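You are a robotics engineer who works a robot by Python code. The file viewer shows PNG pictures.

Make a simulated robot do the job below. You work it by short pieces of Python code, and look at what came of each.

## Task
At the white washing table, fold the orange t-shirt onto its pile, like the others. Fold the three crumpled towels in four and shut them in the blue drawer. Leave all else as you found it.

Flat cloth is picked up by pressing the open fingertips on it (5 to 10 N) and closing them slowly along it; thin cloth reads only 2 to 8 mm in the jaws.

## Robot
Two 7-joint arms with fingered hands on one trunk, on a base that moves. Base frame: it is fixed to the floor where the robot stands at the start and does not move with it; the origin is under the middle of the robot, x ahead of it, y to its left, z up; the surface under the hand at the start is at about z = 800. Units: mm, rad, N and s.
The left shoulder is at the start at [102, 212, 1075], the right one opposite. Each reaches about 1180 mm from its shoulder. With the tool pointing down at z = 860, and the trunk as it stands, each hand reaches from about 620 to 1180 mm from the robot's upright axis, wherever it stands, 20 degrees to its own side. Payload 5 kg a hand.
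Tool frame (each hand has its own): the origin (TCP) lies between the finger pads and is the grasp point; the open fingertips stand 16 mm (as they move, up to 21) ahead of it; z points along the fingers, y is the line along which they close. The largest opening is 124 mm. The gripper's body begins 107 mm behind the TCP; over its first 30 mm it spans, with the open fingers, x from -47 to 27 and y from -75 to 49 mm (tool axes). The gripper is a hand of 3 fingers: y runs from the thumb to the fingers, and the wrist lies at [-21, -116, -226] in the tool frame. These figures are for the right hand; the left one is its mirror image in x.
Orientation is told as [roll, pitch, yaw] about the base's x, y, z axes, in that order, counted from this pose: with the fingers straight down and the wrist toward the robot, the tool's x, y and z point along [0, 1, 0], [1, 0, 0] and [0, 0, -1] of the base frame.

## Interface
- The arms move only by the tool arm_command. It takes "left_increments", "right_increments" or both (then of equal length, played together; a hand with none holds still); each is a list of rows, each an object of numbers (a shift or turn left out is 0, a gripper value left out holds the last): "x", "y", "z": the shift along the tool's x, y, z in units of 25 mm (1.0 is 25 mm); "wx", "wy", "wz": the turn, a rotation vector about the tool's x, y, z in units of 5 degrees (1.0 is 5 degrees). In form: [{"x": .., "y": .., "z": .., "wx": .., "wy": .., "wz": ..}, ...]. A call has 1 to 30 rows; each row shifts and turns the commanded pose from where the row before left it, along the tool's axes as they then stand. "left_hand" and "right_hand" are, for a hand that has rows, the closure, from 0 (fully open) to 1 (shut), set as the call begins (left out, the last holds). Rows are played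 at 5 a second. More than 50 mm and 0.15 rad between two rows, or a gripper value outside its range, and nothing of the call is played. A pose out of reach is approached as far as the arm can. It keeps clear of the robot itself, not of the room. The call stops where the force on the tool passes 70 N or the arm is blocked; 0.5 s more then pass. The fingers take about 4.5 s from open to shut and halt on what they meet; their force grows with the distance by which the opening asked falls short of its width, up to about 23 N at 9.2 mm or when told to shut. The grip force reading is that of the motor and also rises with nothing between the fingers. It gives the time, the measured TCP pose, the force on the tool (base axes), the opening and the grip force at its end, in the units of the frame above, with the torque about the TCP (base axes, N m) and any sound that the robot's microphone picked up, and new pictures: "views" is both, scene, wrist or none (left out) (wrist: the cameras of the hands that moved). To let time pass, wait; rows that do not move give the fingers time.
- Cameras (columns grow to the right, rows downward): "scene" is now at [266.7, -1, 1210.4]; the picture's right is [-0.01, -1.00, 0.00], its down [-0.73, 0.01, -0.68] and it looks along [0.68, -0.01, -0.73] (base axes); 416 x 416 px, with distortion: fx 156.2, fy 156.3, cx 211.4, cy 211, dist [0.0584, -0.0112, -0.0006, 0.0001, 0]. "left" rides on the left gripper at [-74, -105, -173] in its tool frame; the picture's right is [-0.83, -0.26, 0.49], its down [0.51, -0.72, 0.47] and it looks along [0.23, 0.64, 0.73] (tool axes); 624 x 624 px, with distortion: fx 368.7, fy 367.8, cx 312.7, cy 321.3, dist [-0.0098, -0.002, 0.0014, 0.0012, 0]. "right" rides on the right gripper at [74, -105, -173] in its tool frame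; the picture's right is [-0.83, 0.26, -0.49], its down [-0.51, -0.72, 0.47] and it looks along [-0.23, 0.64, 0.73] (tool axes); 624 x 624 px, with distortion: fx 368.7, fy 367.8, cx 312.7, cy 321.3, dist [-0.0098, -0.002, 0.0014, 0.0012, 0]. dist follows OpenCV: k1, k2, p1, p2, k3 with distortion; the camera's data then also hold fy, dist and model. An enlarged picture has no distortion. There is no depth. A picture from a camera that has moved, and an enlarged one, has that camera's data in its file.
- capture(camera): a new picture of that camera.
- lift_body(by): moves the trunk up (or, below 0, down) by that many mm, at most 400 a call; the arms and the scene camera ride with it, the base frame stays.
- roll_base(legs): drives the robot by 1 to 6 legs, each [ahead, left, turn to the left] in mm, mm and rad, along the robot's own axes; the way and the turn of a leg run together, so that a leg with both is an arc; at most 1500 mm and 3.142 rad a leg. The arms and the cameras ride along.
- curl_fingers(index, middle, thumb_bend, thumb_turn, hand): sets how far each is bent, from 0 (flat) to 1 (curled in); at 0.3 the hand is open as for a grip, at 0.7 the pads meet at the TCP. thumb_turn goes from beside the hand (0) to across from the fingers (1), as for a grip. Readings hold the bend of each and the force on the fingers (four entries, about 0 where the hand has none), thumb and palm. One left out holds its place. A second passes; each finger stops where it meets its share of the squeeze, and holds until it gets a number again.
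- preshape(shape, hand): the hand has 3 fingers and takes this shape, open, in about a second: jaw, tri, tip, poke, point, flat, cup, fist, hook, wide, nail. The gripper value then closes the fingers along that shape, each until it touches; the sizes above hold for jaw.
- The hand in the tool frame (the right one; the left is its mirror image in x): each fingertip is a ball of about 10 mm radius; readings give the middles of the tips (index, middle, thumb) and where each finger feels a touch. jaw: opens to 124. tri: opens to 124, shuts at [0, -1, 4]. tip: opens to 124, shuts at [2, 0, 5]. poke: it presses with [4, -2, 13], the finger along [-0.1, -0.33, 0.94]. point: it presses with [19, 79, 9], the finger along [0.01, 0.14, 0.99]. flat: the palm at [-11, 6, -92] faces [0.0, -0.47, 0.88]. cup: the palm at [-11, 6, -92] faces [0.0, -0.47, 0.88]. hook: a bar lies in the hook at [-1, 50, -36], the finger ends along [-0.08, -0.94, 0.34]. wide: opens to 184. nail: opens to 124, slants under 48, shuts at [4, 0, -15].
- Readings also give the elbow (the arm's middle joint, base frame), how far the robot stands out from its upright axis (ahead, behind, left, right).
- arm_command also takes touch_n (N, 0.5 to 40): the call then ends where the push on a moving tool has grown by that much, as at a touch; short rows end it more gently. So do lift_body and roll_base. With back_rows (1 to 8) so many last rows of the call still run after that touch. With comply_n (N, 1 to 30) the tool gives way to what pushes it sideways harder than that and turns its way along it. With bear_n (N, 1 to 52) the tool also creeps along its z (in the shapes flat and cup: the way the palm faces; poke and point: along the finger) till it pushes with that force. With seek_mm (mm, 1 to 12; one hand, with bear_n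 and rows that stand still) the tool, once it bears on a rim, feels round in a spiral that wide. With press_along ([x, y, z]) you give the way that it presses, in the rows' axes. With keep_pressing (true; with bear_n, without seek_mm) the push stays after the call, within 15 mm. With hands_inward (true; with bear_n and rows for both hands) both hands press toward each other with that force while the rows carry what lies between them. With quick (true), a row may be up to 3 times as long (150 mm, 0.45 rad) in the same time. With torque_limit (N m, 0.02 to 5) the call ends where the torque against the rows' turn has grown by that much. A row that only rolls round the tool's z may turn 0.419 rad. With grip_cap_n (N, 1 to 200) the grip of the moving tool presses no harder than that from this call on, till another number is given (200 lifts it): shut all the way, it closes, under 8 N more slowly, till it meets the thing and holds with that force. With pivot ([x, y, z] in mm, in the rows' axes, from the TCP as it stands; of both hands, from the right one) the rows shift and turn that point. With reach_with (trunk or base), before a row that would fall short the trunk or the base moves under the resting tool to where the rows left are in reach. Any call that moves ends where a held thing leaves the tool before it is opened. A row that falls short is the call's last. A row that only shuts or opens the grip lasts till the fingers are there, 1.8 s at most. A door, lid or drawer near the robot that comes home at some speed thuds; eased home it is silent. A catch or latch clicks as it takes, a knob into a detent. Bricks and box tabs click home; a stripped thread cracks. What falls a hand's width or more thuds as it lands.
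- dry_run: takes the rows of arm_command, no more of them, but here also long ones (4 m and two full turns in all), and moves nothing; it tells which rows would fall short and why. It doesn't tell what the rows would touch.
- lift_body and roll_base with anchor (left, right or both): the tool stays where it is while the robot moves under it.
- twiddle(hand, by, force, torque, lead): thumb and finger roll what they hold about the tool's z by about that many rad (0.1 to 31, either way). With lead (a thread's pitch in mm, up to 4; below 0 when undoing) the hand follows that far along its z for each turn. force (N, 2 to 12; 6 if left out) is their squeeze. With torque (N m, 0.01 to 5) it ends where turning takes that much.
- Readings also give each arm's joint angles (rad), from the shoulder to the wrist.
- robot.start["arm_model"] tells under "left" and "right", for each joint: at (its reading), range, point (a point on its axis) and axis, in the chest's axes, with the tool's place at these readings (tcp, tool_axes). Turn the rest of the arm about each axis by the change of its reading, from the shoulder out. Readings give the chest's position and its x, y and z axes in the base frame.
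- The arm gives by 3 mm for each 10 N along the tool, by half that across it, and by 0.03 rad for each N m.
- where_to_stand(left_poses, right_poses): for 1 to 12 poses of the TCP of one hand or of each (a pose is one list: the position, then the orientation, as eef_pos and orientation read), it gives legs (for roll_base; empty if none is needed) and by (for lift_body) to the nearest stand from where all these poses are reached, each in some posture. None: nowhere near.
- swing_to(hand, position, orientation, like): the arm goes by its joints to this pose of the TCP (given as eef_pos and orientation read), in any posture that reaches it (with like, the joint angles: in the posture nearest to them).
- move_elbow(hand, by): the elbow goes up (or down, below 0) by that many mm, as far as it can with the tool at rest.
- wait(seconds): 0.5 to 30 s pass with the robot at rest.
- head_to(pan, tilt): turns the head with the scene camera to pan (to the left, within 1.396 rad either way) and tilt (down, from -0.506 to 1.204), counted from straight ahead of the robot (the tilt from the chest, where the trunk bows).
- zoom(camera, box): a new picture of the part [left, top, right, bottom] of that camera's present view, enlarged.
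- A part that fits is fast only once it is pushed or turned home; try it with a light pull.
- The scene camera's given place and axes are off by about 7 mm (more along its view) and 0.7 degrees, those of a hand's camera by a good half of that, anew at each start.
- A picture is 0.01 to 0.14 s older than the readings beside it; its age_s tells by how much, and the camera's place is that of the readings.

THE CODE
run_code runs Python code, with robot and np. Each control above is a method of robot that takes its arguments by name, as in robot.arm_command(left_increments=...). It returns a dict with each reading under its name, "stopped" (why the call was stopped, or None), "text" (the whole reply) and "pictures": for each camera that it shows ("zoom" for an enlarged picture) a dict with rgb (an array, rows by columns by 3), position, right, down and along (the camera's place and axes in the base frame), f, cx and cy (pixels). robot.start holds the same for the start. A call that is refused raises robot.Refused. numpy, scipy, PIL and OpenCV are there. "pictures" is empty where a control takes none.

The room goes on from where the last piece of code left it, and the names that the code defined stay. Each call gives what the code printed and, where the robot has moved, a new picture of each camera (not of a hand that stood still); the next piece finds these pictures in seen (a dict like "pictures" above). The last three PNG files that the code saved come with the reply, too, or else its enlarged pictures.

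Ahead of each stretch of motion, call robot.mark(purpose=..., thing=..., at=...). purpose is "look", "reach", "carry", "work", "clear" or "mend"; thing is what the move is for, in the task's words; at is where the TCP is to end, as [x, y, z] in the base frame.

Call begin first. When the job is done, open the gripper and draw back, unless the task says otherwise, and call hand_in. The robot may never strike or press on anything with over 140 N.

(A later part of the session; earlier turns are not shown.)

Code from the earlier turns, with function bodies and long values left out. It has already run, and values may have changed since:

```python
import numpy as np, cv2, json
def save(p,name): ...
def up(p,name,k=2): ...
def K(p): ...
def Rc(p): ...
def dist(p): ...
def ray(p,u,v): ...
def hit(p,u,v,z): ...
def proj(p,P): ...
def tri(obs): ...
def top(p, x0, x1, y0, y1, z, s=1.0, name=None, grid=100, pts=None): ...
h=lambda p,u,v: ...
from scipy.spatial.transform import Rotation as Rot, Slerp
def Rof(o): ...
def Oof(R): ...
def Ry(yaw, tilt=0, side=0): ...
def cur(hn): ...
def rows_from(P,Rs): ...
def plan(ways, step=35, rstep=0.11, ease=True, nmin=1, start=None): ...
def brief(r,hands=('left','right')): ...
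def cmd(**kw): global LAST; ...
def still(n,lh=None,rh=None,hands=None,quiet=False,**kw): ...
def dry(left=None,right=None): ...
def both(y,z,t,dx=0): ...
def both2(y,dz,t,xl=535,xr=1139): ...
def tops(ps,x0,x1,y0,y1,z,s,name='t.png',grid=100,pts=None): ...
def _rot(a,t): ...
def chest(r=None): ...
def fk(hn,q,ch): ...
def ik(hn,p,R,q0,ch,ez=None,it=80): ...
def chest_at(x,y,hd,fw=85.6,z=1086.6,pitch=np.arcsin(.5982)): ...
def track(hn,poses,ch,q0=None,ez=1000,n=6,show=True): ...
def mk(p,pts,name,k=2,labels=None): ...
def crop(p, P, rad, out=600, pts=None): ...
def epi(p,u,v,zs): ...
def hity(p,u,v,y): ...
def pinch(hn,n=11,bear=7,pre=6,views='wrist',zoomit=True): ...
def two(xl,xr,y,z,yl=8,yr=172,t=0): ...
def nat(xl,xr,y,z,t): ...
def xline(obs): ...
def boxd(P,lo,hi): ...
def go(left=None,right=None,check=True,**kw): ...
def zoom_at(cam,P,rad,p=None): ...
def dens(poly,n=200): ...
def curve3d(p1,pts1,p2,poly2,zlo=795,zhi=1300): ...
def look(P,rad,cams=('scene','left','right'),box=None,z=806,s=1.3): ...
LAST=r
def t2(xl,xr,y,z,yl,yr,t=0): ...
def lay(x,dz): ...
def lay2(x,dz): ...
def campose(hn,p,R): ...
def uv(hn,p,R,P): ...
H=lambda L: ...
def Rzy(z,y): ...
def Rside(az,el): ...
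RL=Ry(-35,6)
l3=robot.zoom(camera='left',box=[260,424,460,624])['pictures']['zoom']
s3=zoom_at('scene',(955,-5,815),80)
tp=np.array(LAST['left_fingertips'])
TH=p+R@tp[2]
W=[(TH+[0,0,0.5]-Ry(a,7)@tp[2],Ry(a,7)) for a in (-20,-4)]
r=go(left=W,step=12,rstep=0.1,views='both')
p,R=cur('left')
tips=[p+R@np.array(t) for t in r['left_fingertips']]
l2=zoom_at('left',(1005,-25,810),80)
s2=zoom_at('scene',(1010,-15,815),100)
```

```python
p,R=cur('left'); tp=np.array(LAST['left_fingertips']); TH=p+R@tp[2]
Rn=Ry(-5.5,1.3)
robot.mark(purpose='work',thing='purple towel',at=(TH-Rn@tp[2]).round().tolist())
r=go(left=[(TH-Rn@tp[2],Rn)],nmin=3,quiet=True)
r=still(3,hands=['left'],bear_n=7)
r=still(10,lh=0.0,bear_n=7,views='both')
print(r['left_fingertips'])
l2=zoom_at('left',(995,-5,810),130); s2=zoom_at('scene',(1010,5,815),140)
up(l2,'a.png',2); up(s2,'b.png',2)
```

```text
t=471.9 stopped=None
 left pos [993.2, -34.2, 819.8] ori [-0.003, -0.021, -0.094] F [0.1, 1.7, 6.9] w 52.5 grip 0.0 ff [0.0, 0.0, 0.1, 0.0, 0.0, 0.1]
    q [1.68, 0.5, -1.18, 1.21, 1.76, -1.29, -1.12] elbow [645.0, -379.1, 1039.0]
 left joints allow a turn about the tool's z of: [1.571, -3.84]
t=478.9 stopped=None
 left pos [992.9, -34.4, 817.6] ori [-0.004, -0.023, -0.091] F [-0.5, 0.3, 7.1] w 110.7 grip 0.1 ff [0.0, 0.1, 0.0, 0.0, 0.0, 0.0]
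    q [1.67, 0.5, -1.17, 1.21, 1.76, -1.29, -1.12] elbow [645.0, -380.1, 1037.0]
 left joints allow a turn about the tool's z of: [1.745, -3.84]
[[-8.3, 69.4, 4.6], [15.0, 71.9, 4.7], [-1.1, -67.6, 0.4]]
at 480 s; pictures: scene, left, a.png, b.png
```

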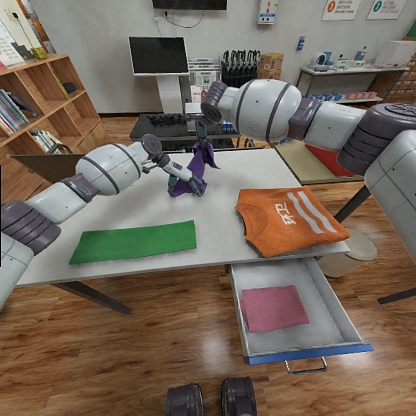

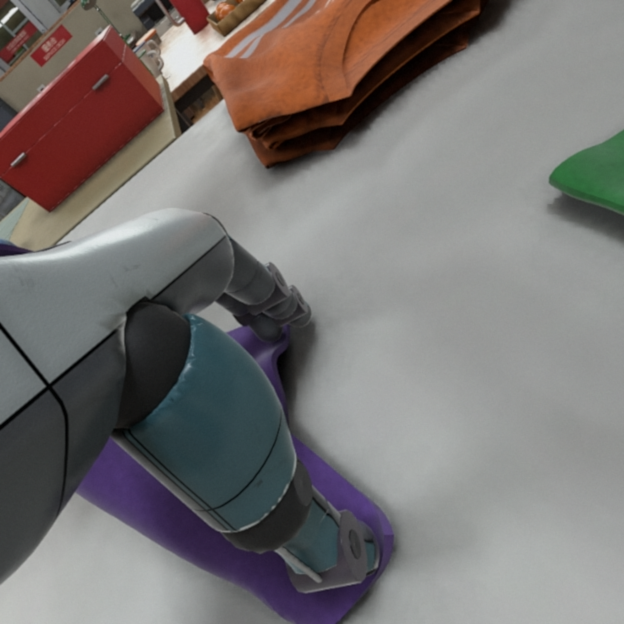

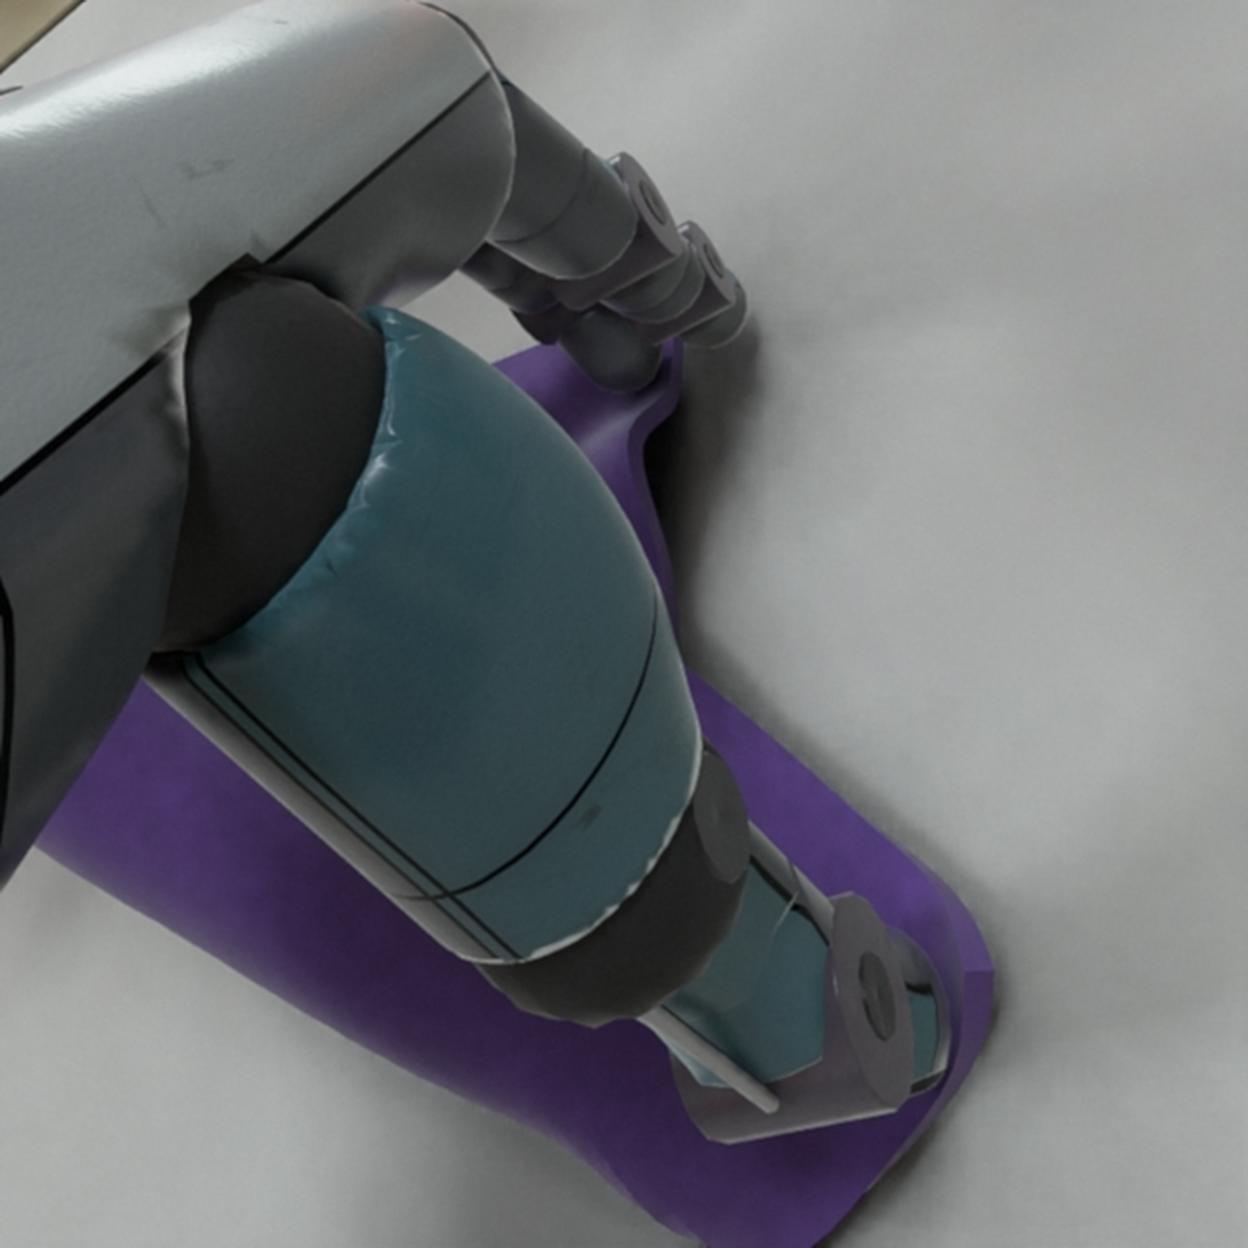

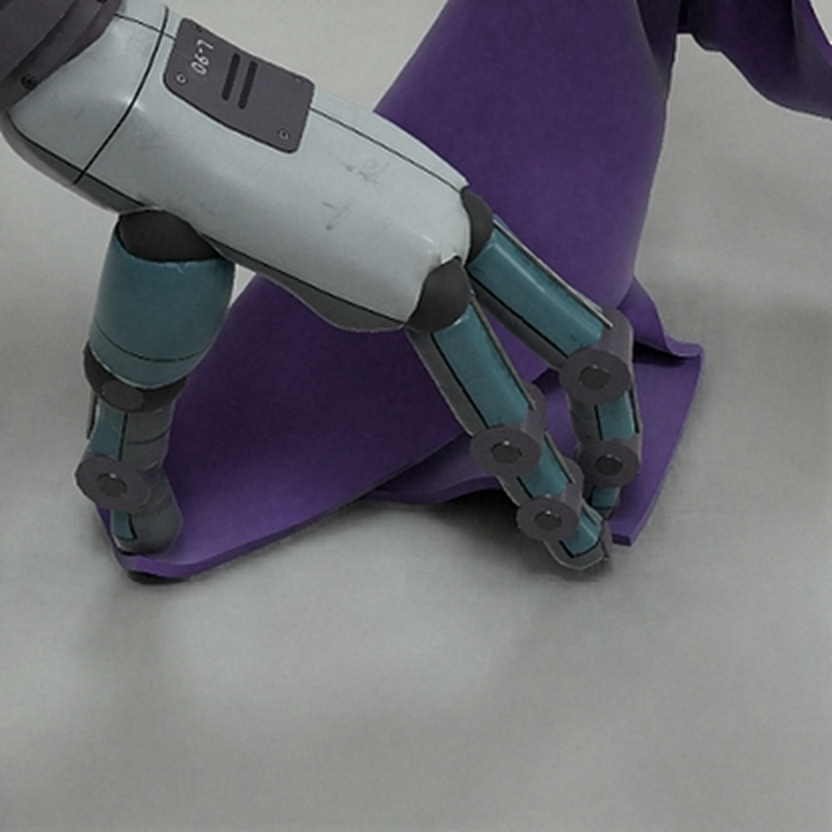

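```python
pl=robot.capture(camera='left')['pictures']['left']; pr=robot.capture(camera='right')['pictures']['right']
tops([s2,pl,pr],870,1150,-80,140,806,2.6,grid=20)
up(pr,'a.png',2)
```

```text
at 482 s; pictures: t.png, a.png
```

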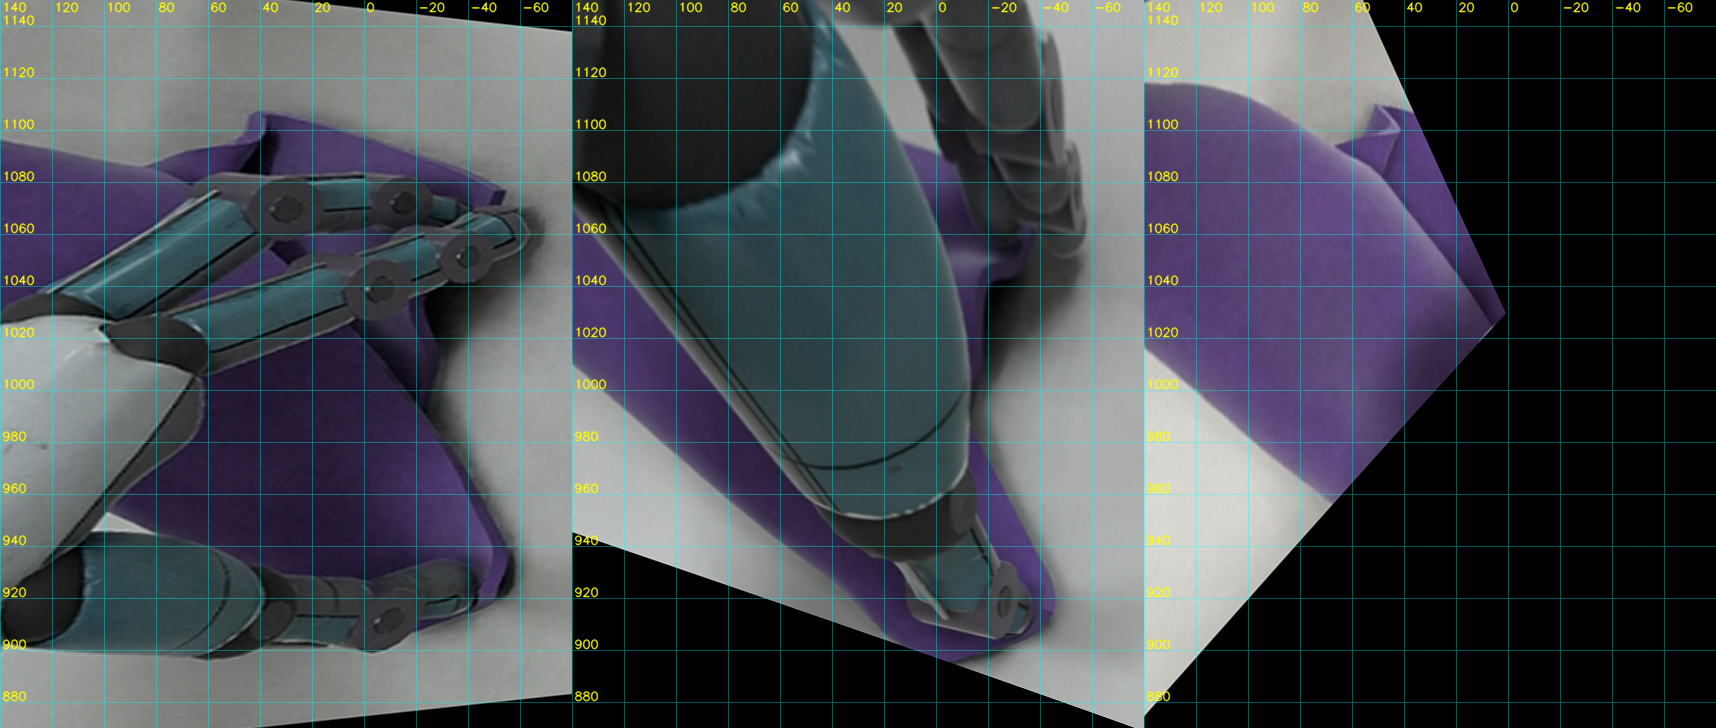

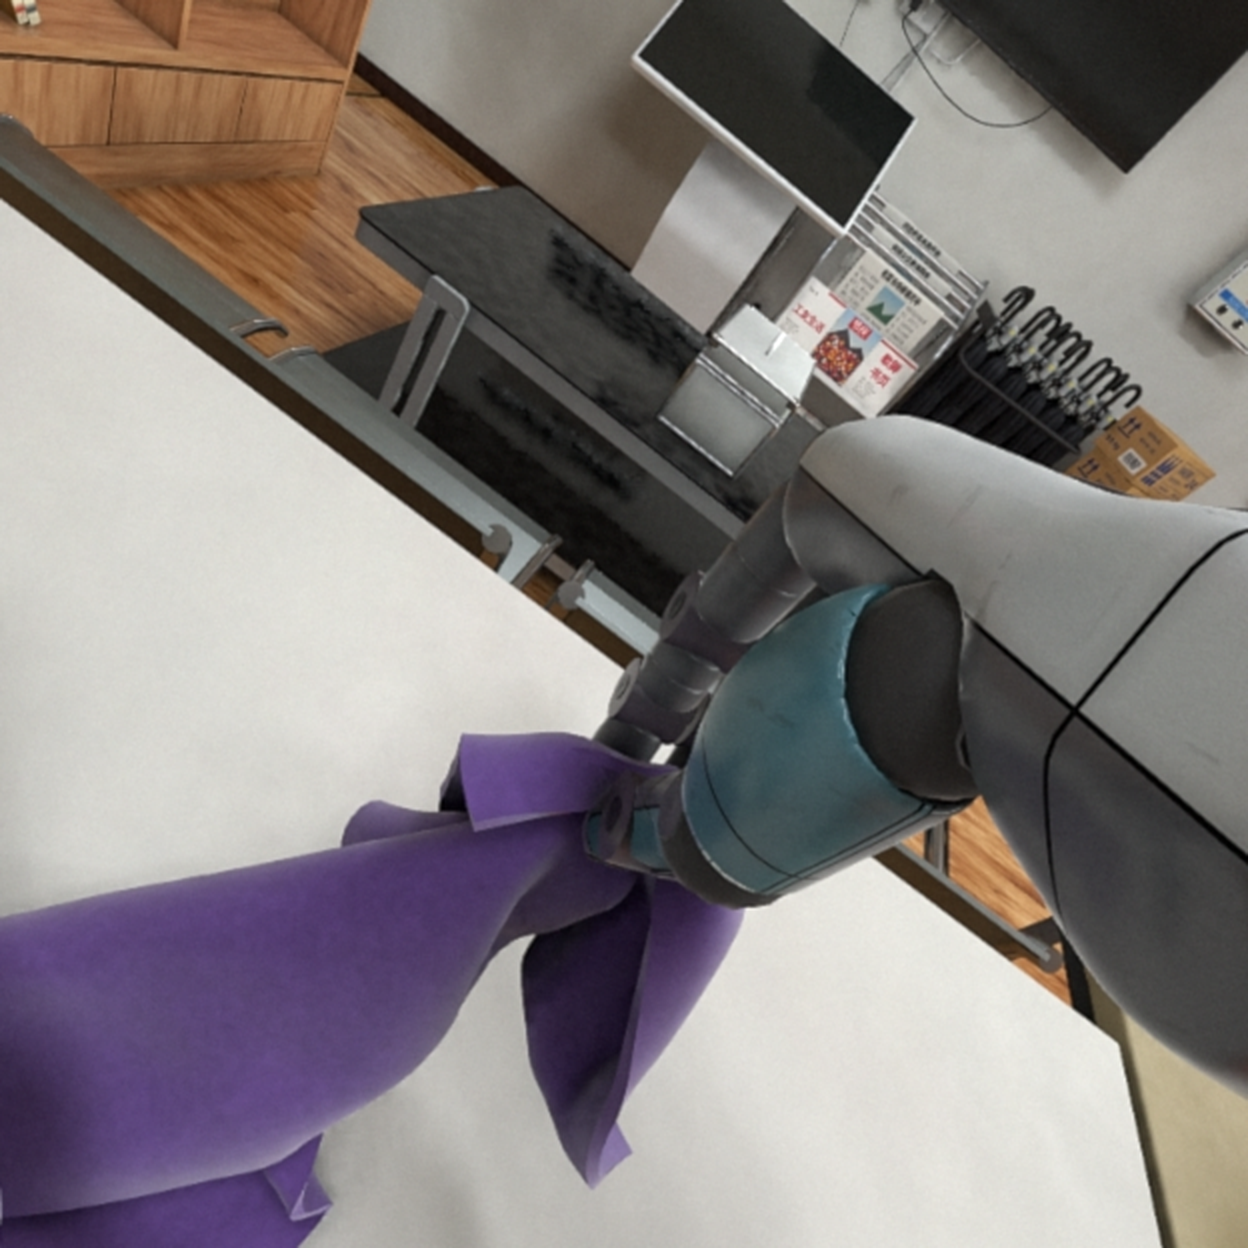

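```python
p,R=cur('left'); tp=np.array(LAST['left_fingertips']); TH=p+R@tp[2]
W=[]
for a in (-16,-27):
    Rn=Rot.from_euler('z',a+5.3,degrees=True).as_matrix()@R; W.append((TH-Rn@tp[2],Rn))
robot.mark(purpose='work',thing='purple towel',at=W[-1][0].round().tolist())
r=go(left=W,step=6,rstep=0.06,bear_n=6,views='both')
s2=zoom_at('scene',(1010,-15,815),140); up(s2,'b.png',2)
pl=robot.capture(camera='left')['pictures']['left']; pr=robot.capture(camera='right')['pictures']['right']
tops([s2,pl,pr],870,1150,-130,90,806,2.6,grid=20)
```

```text
t=484.9 stopped=None
 left pos [986.8, -58.8, 817.9] ori [-0.002, -0.024, -0.47] F [-1.0, 1.8, 6.1] w 110.9 grip 0.0 ff [0.0, 0.1, 0.0, 0.1, 0.1, 0.0]
    q [1.69, 0.45, -1.17, 1.13, 1.82, -1.52, -1.45] elbow [667.9, -367.9, 1039.9]
 left joints allow a turn about the tool's z of: [1.745, -4.189]
at 486 s; pictures: scene, left, b.png, t.png
```

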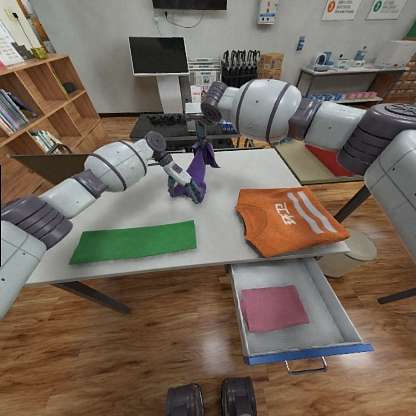

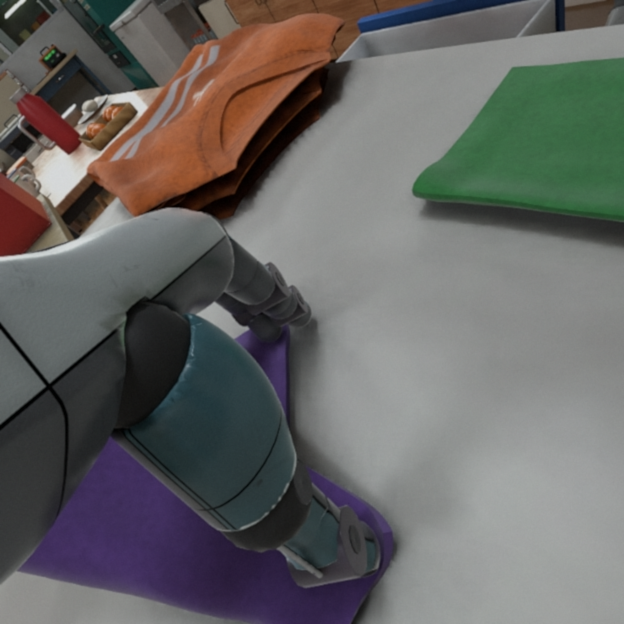

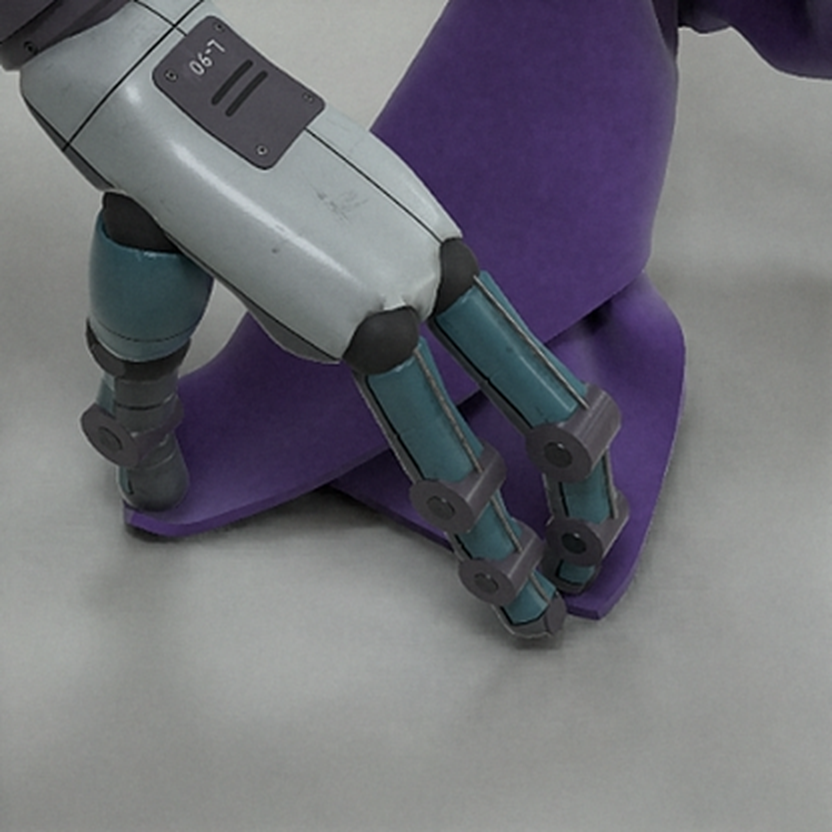

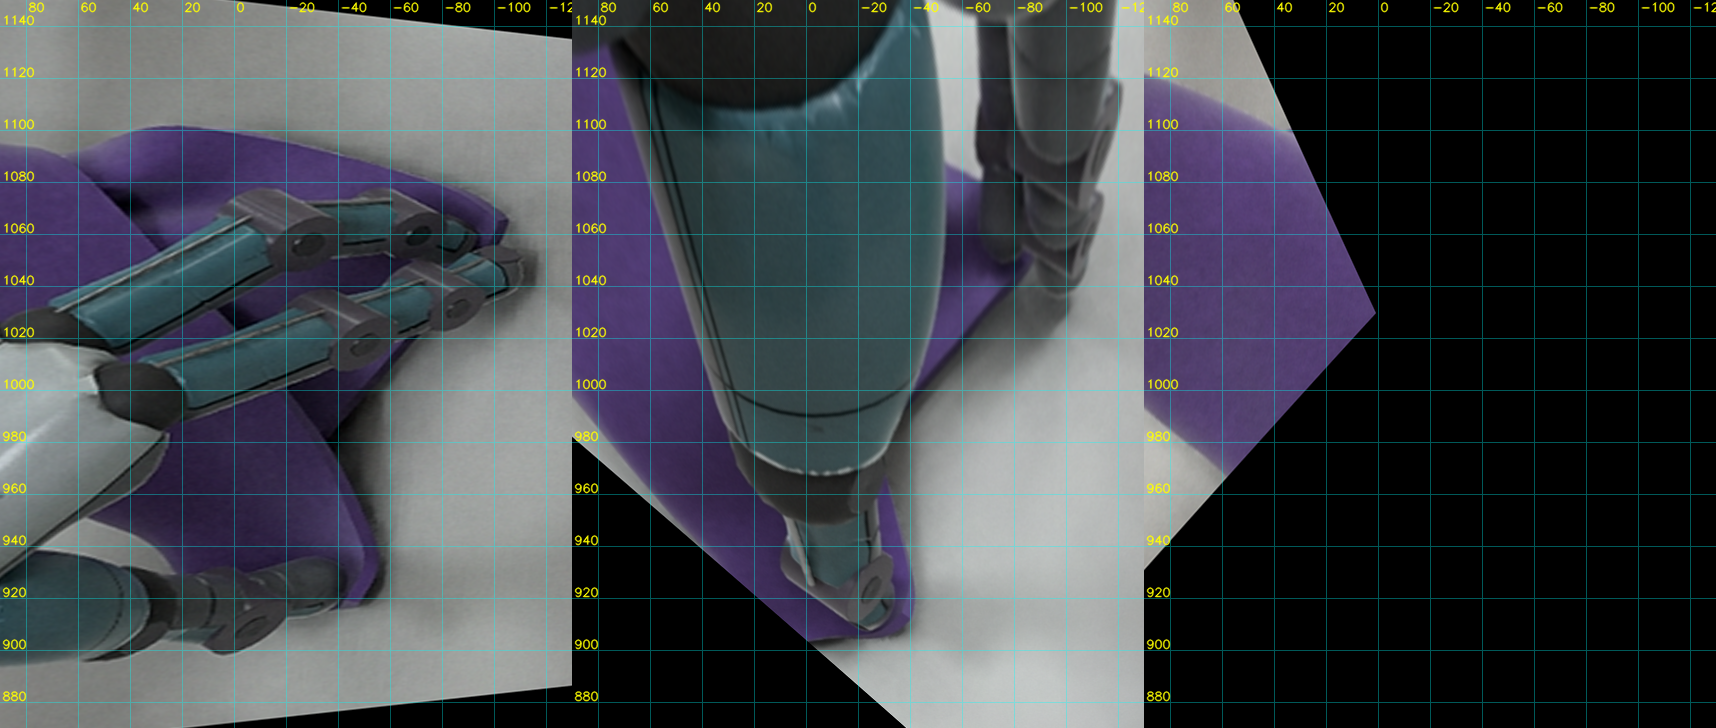

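```python
W=[((990,-58,845),Ry(-24)),((1035,-48,852),Ry(25)),((1063,-31,842),Ry(75))]
robot.mark(purpose='reach',thing='purple towel',at=[1064,-30,821])
r=go(left=[((987,-59,838),Ry(-27))],step=12,quiet=True)
r=go(left=W[1:],lh=0.58,step=20,rstep=0.13,views='both')
p,R=cur('left'); tips=[p+R@np.array(t) for t in r['left_fingertips']]; print(np.round(tips))
l2=zoom_at('left',(1060,-35,810),100); s2=zoom_at('scene',(1030,-25,815),130)
mk(l2,[(t[0],t[1],809) for t in tips],'a.png',labels='imt'); up(s2,'b.png',2)
```

```text
t=491.9 stopped=None
 left pos [1063.7, -31.0, 841.4] ori [-0.002, -0.004, 1.311] F [-0.6, 0.6, 0.1] w 52.5 grip 0.0 ff [0.1, 0.0, 0.0, 0.1, 0.0, 0.0]
    q [1.65, 0.5, -1.25, 1.65, 0.72, -1.24, 0.85] elbow [646.1, -384.1, 1026.0]
 left joints allow a turn about the tool's z of: [2.269, -2.269]
[[1081.    2.  836.]
 [1057.    8.  836.]
 [1054.  -68.  838.]]
at 492 s; pictures: scene, left, a.png, b.png
```

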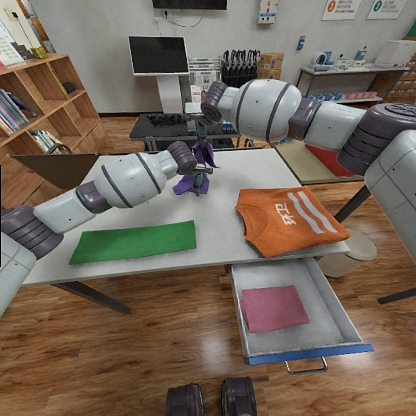

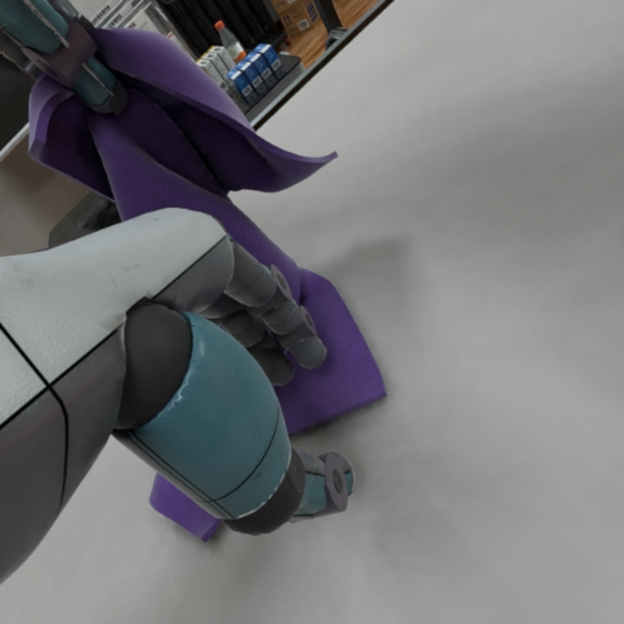

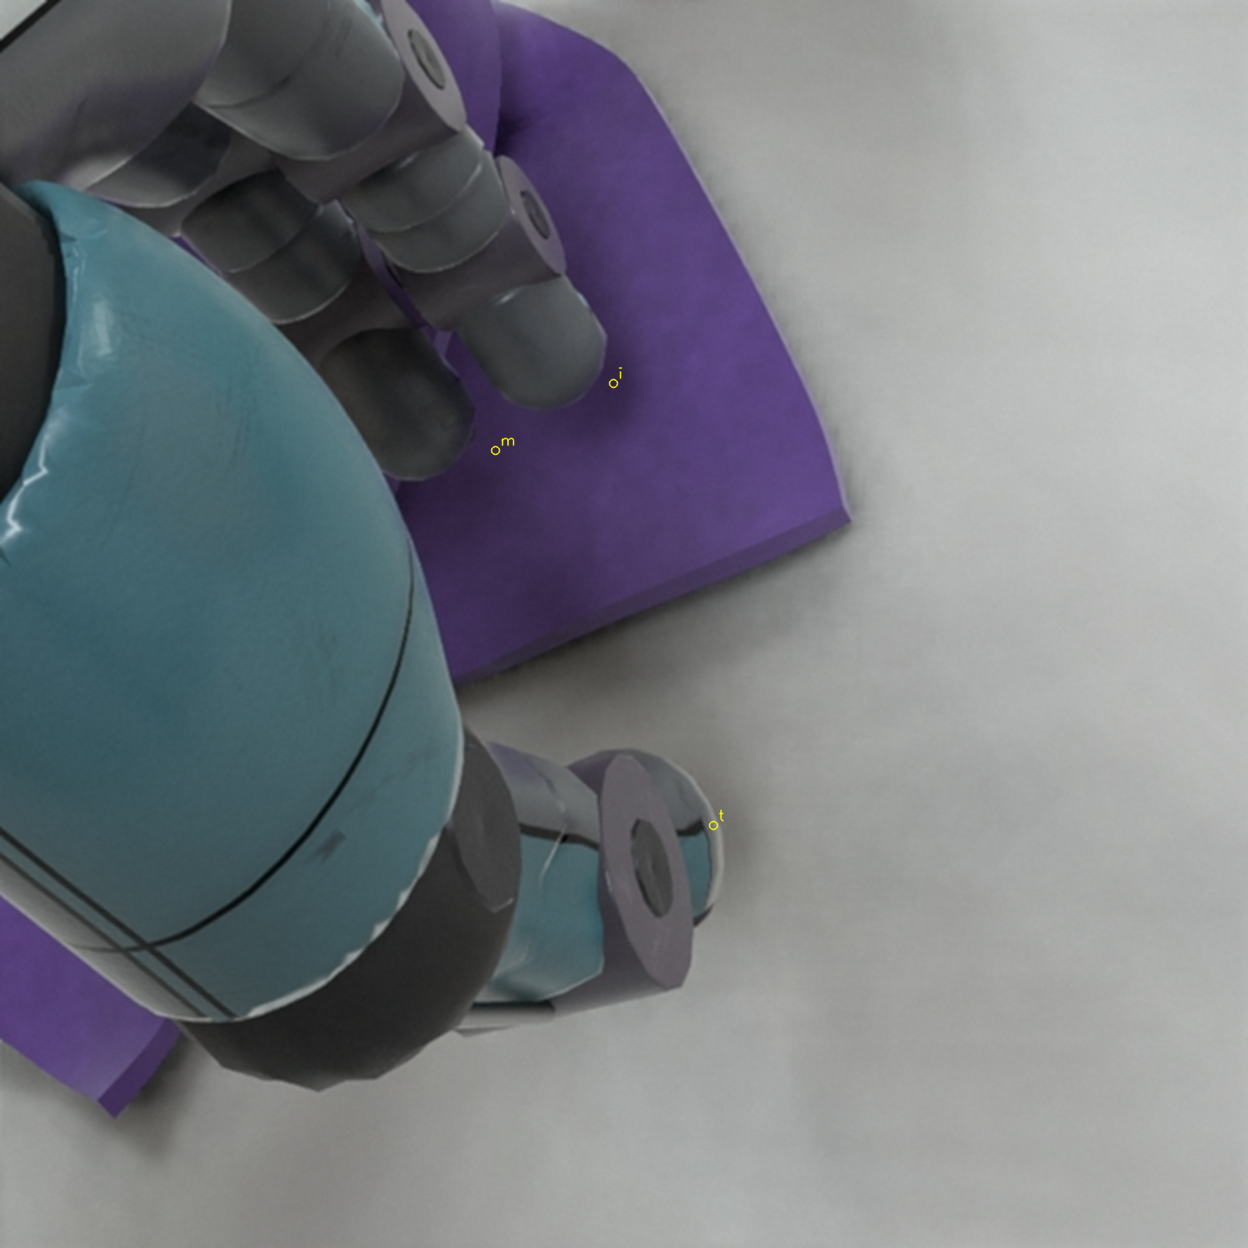

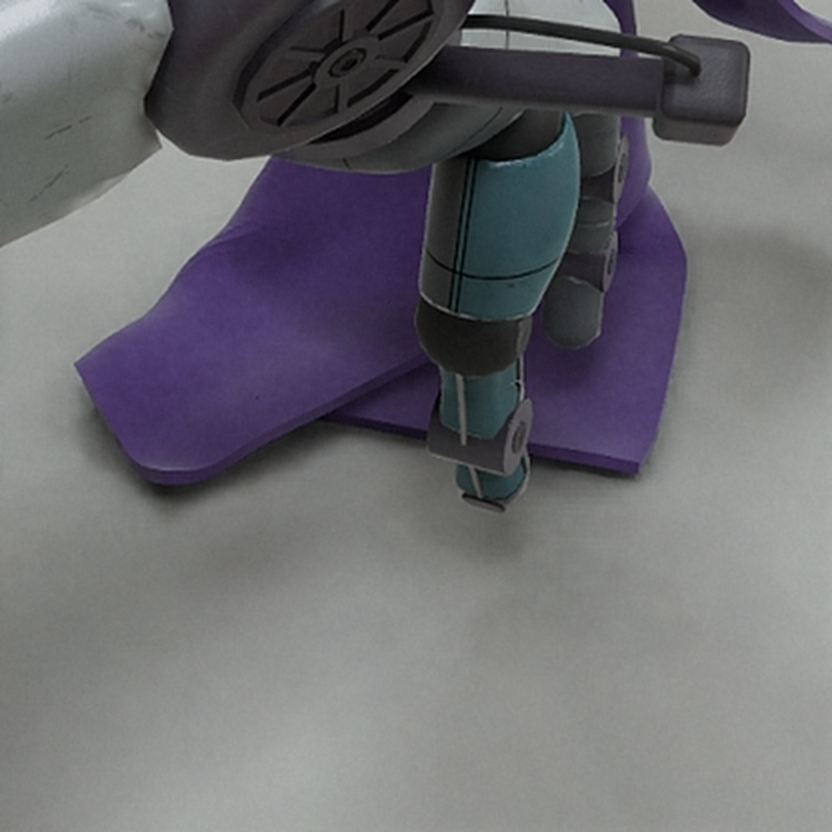

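```python
pl=robot.capture(camera='left')['pictures']['left']; pr=robot.capture(camera='right')['pictures']['right']
tops([s2,l2,pr],890,1170,-100,120,807,2.6,grid=20)
print([hit(l2,u/2,v/2,808).round() for u,v in [(845,508),(455,672),(625,62),(500,130),(445,345),(395,490)]])
```

```text
[array([1097.,  -44.,  808.]), array([1031.,  -20.,  808.]), array([1122.,   59.,  808.]), array([1094.,   69.,  808.]), array([1060.,   35.,  808.]), array([1038.,   17.,  808.])]
at 492 s; pictures: t.png
```

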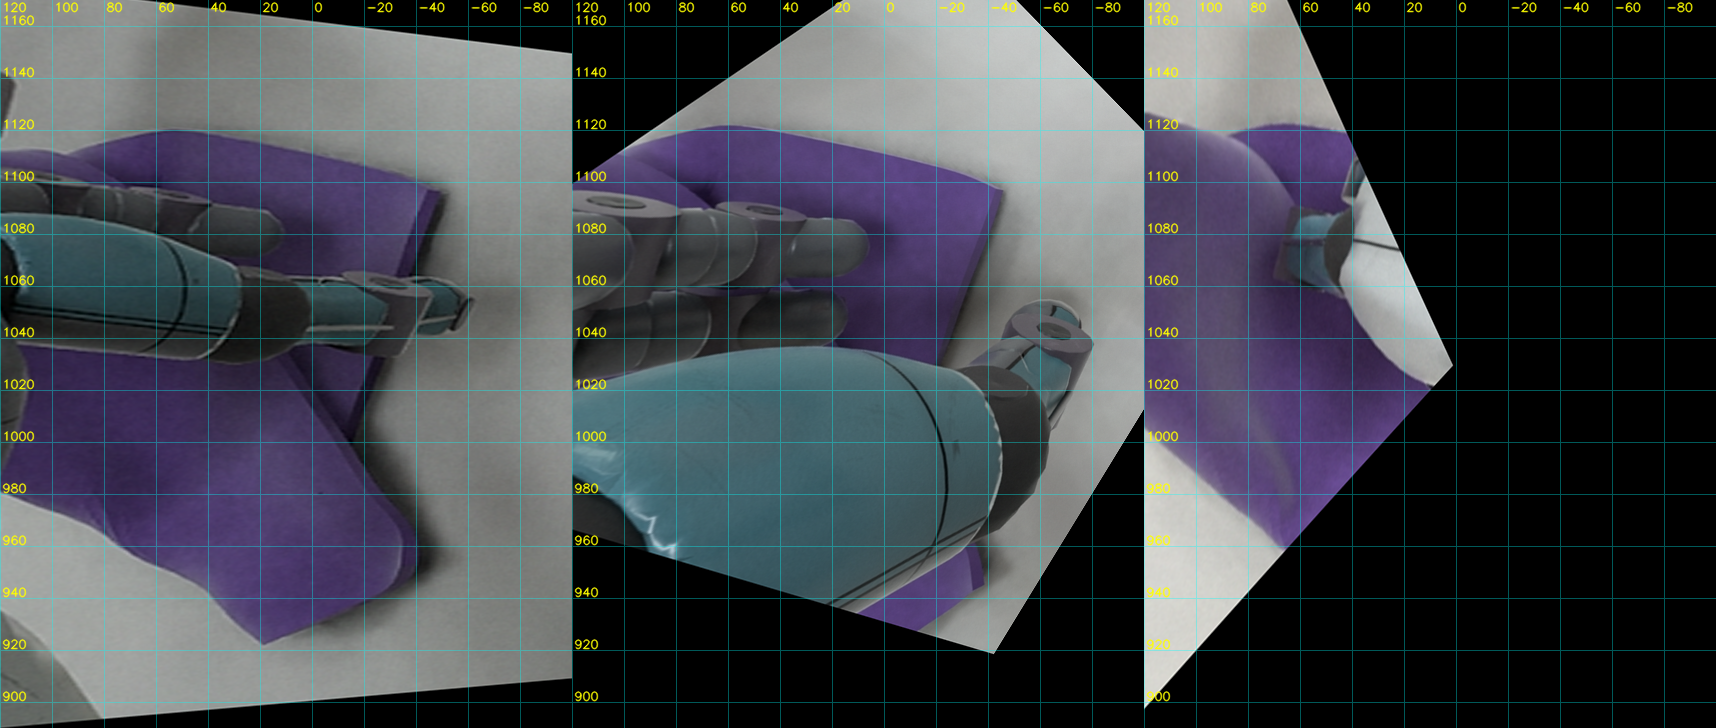

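```python
robot.mark(purpose='reach',thing='purple towel',at=[1076,1,821])
r=go(left=[((1074,-6,838),Ry(48)),((1076,1,826),Ry(40))],lh=0.62,step=12,rstep=0.12,views='both')
l2=zoom_at('left',(1076,0,810),80); s2=zoom_at('scene',(1070,0,815),90); up(l2,'a.png',1); up(s2,'b.png',2)
```

```text
t=494.1 stopped=None
 left pos [1076.3, 0.9, 826.3] ori [-0.002, -0.002, 0.695] F [-0.5, 0.5, 0.0] w 48.3 grip 0.0 ff [0.0, 0.1, 0.0, 0.0, 0.1, 0.1]
    q [1.69, 0.47, -1.25, 1.4, 1.21, -0.98, -0.02] elbow [660.9, -371.0, 1039.0]
 left joints allow a turn about the tool's z of: [1.571, -3.142]
at 494 s; pictures: scene, left, a.png, b.png
```

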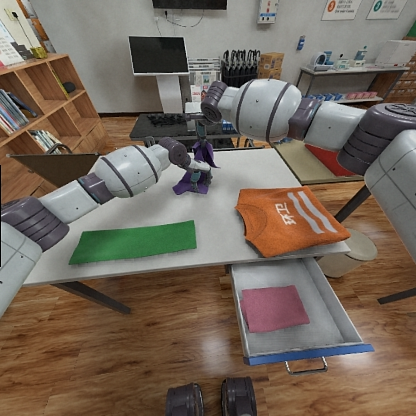

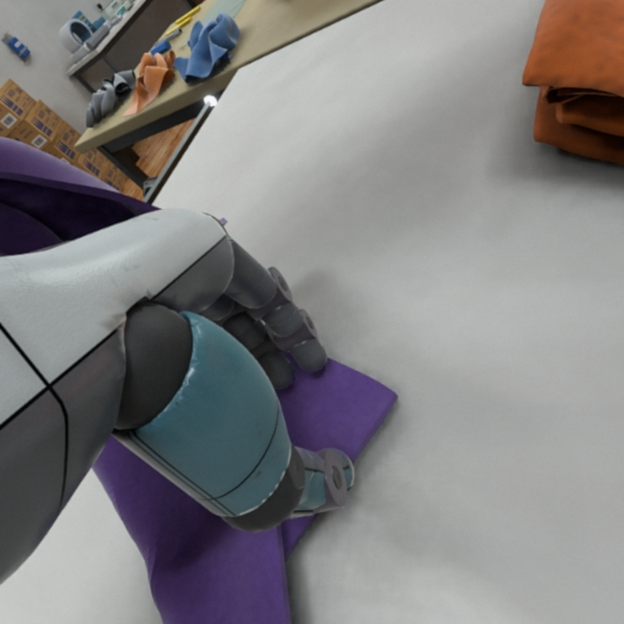

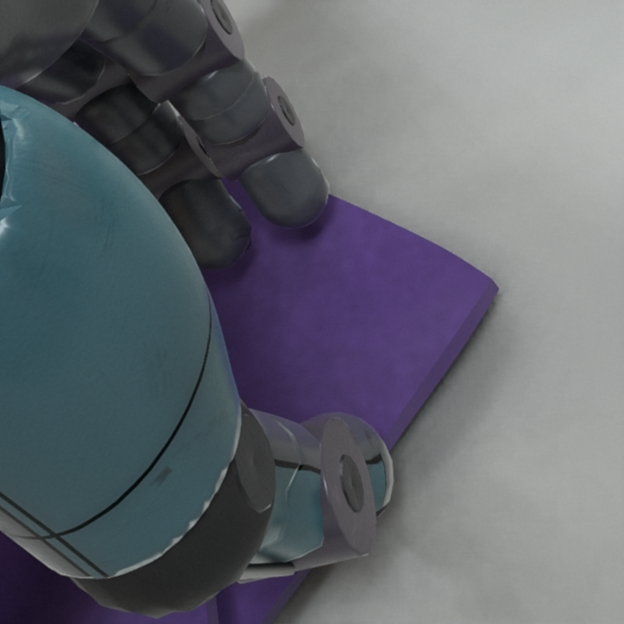

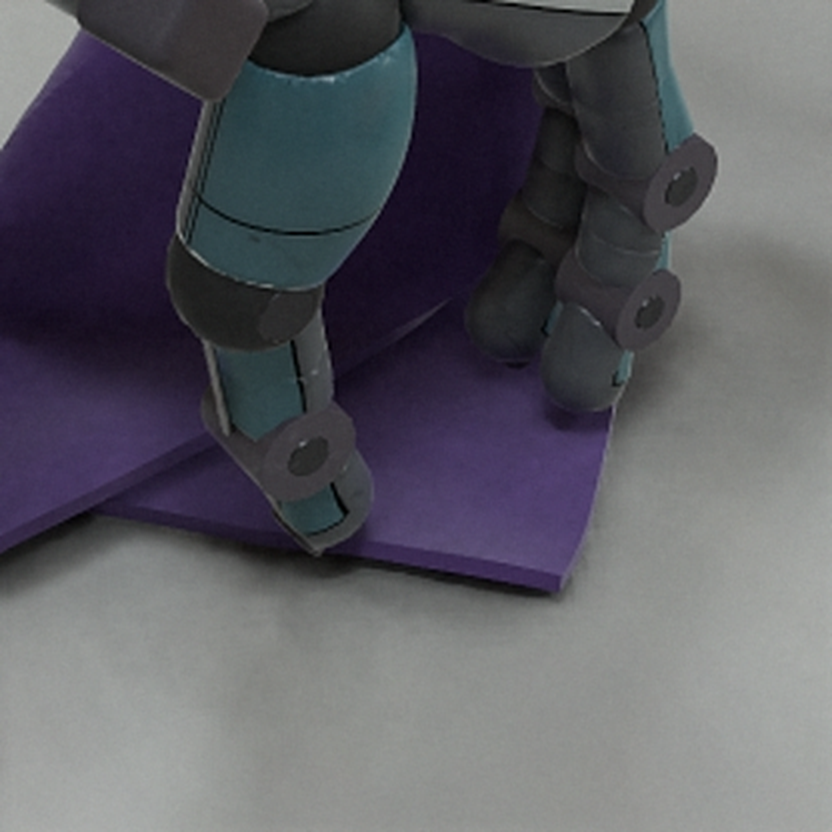

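```python
r=go(left=[((1075,7,823.5),Ry(35))],nmin=2,quiet=True)
r=pinch('left')
s2=zoom_at('scene',(1060,10,815),110); up(s2,'b.png',2)
```

```text
t=496.6 stopped=None
 left pos [1075.2, 7.0, 819.6] ori [0.007, -0.002, 0.611] F [-0.8, 0.7, 7.1] w 47.7 grip 0.0 ff [0.1, 0.1, 0.0, 0.0, 0.1, 0.0]
    q [1.69, 0.45, -1.24, 1.34, 1.28, -0.98, -0.17] elbow [669.0, -369.3, 1036.0]
 left joints allow a turn about the tool's z of: [1.396, -3.142]
t=501.6 stopped=None
 left pos [1074.5, 7.6, 820.1] ori [0.007, 0.003, 0.613] F [-0.9, 2.2, 6.8] w 0.0 grip 22.8 ff [0.0, 0.0, 0.0, 0.1, 0.0, 0.0]
    q [1.69, 0.45, -1.24, 1.34, 1.28, -0.99, -0.17] elbow [669.0, -368.0, 1037.1]
 left joints allow a turn about the tool's z of: [1.396, -3.142]
at 502 s; pictures: scene, left, p_left.png, b.png
```

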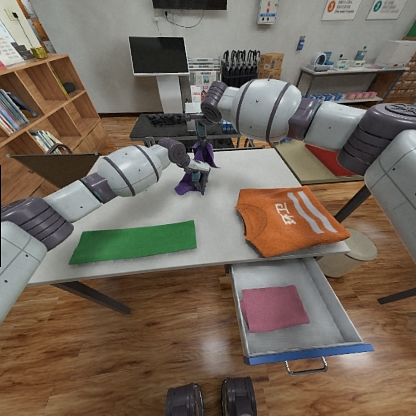

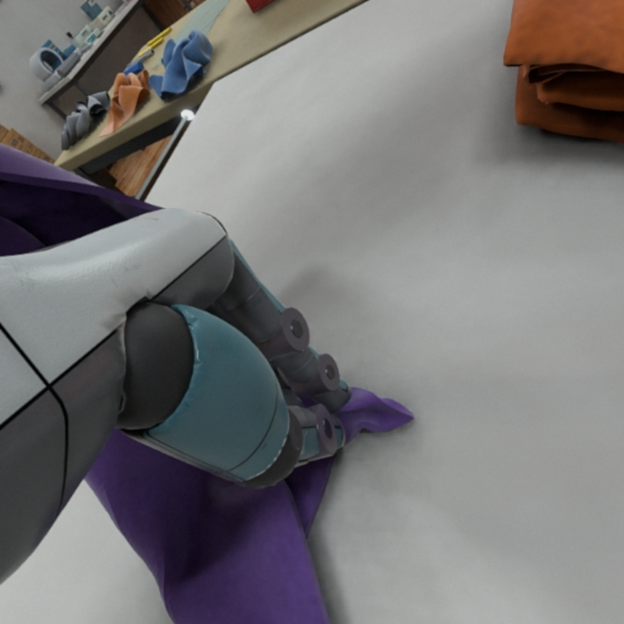

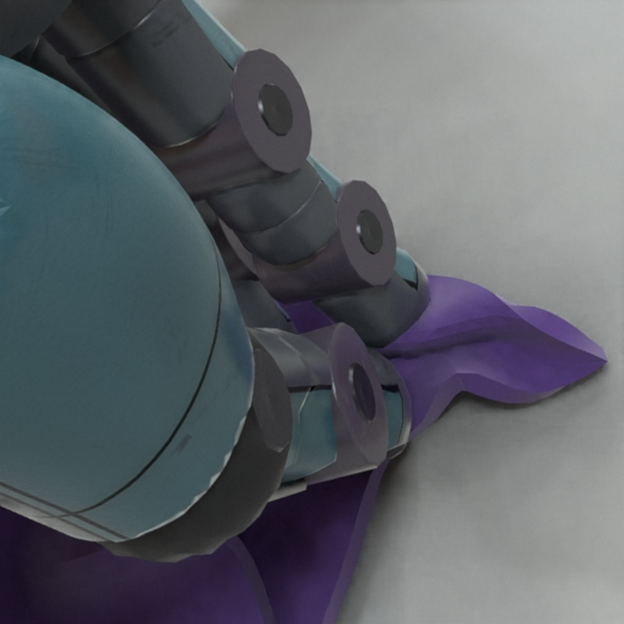

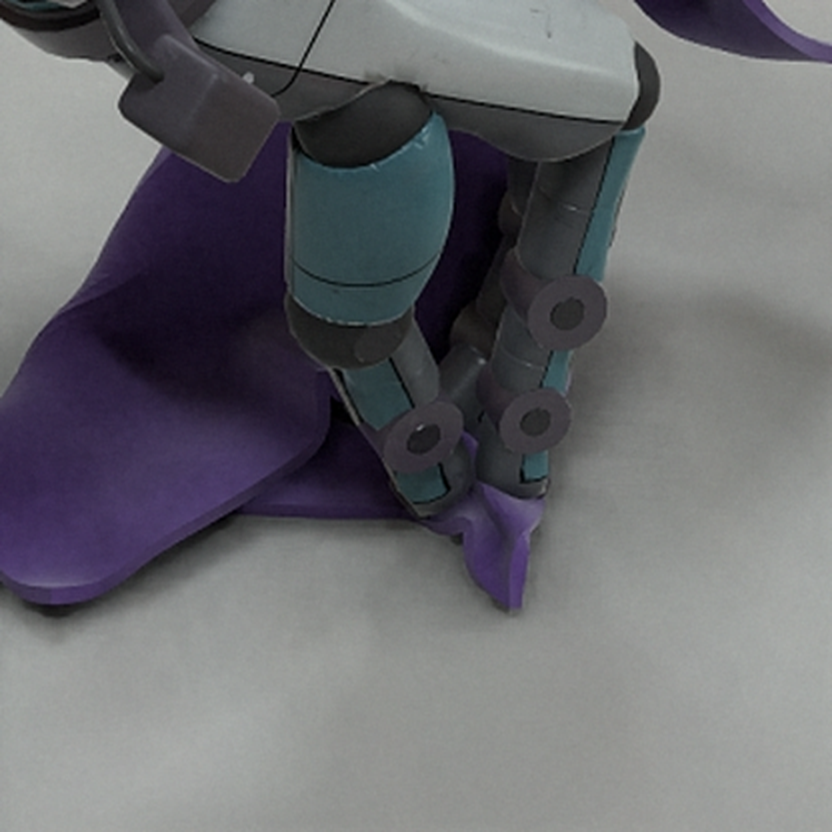

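```python
robot.mark(purpose='work',thing='purple towel',at=[1045,-120,838])
r=go(left=[((1070,-5,832),Ry(38)),((1060,-55,835),Ry(45))],right=[((1095,130,983),Ry(100,5)),((1095,130,984),Ry(100,-5))],step=16)
r=go(left=[((1045,-120,838),Ry(48))],right=[((1100,150,1010),Ry(100,-8))],step=5,touch_n=5,views='both')
print(np.linalg.norm(cur('left')[0]-cur('right')[0]))
p,_=cur('right')
a=zoom_at('right',p+np.array([-10,-10,-30]),90); up(a,'a.png',1)
b=zoom_at('left',p+np.array([0,-20,-60]),130); up(b,'b.png',1)
s2=zoom_at('scene',(1050,30,900),210); up(s2,'c.png',2)
```

```text
t=503.5 stopped=None
 left pos [1059.9, -54.8, 831.6] ori [-0.001, 0.002, 0.785] F [-0.3, 1.4, 0.2] w 0.0 grip 22.5 ff [0.0, 0.0, 0.0, 0.1, 0.1, 0.0]
    q [1.66, 0.57, -1.25, 1.62, 1.08, -1.02, 0.22] elbow [617.1, -396.1, 1033.0]
 right pos [1095.2, 129.8, 983.1] ori [-0.002, 0.091, 1.749] F [-0.4, -1.2, -1.3] w 0.0 grip 23.6 ff [0.1, 0.0, 0.0, 0.1, 0.0, 0.1]
    q [2.09, 0.34, -1.52, 1.04, 1.24, -1.14, 0.59] elbow [1393.1, -318.0, 1202.0]
 left joints allow a turn about the tool's z of: [2.094, -2.793] | right joints allow a turn about the tool's z of: [1.396, -1.047]
t=507.4 stopped=None
 left pos [1044.5, -120.7, 837.2] ori [-0.002, 0.004, 0.838] F [-0.4, 1.5, 0.3] w 0.0 grip 23.3 ff [0.1, 0.0, 0.0, 0.0, 0.0, 0.0]
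    q [1.62, 0.67, -1.25, 1.84, 0.98, -1.07, 0.41] elbow [575.9, -424.9, 1030.1]
 right pos [1100.3, 150.2, 1009.9] ori [0.004, 0.136, 1.749] F [-0.3, -1.8, -1.2] w 0.0 grip 22.7 ff [0.0, 0.1, 0.0, 0.0, 0.0, 0.0]
    q [2.12, 0.26, -1.51, 0.87, 1.33, -1.18, 0.47] elbow [1359.9, -310.1, 1217.9]
 left joints allow a turn about the tool's z of: [3.316, -2.443] | right joints allow a turn about the tool's z of: [1.047, -0.698]
326.07627941940206
at 510 s; pictures: scene, right, left, a.png, b.png, c.png
```

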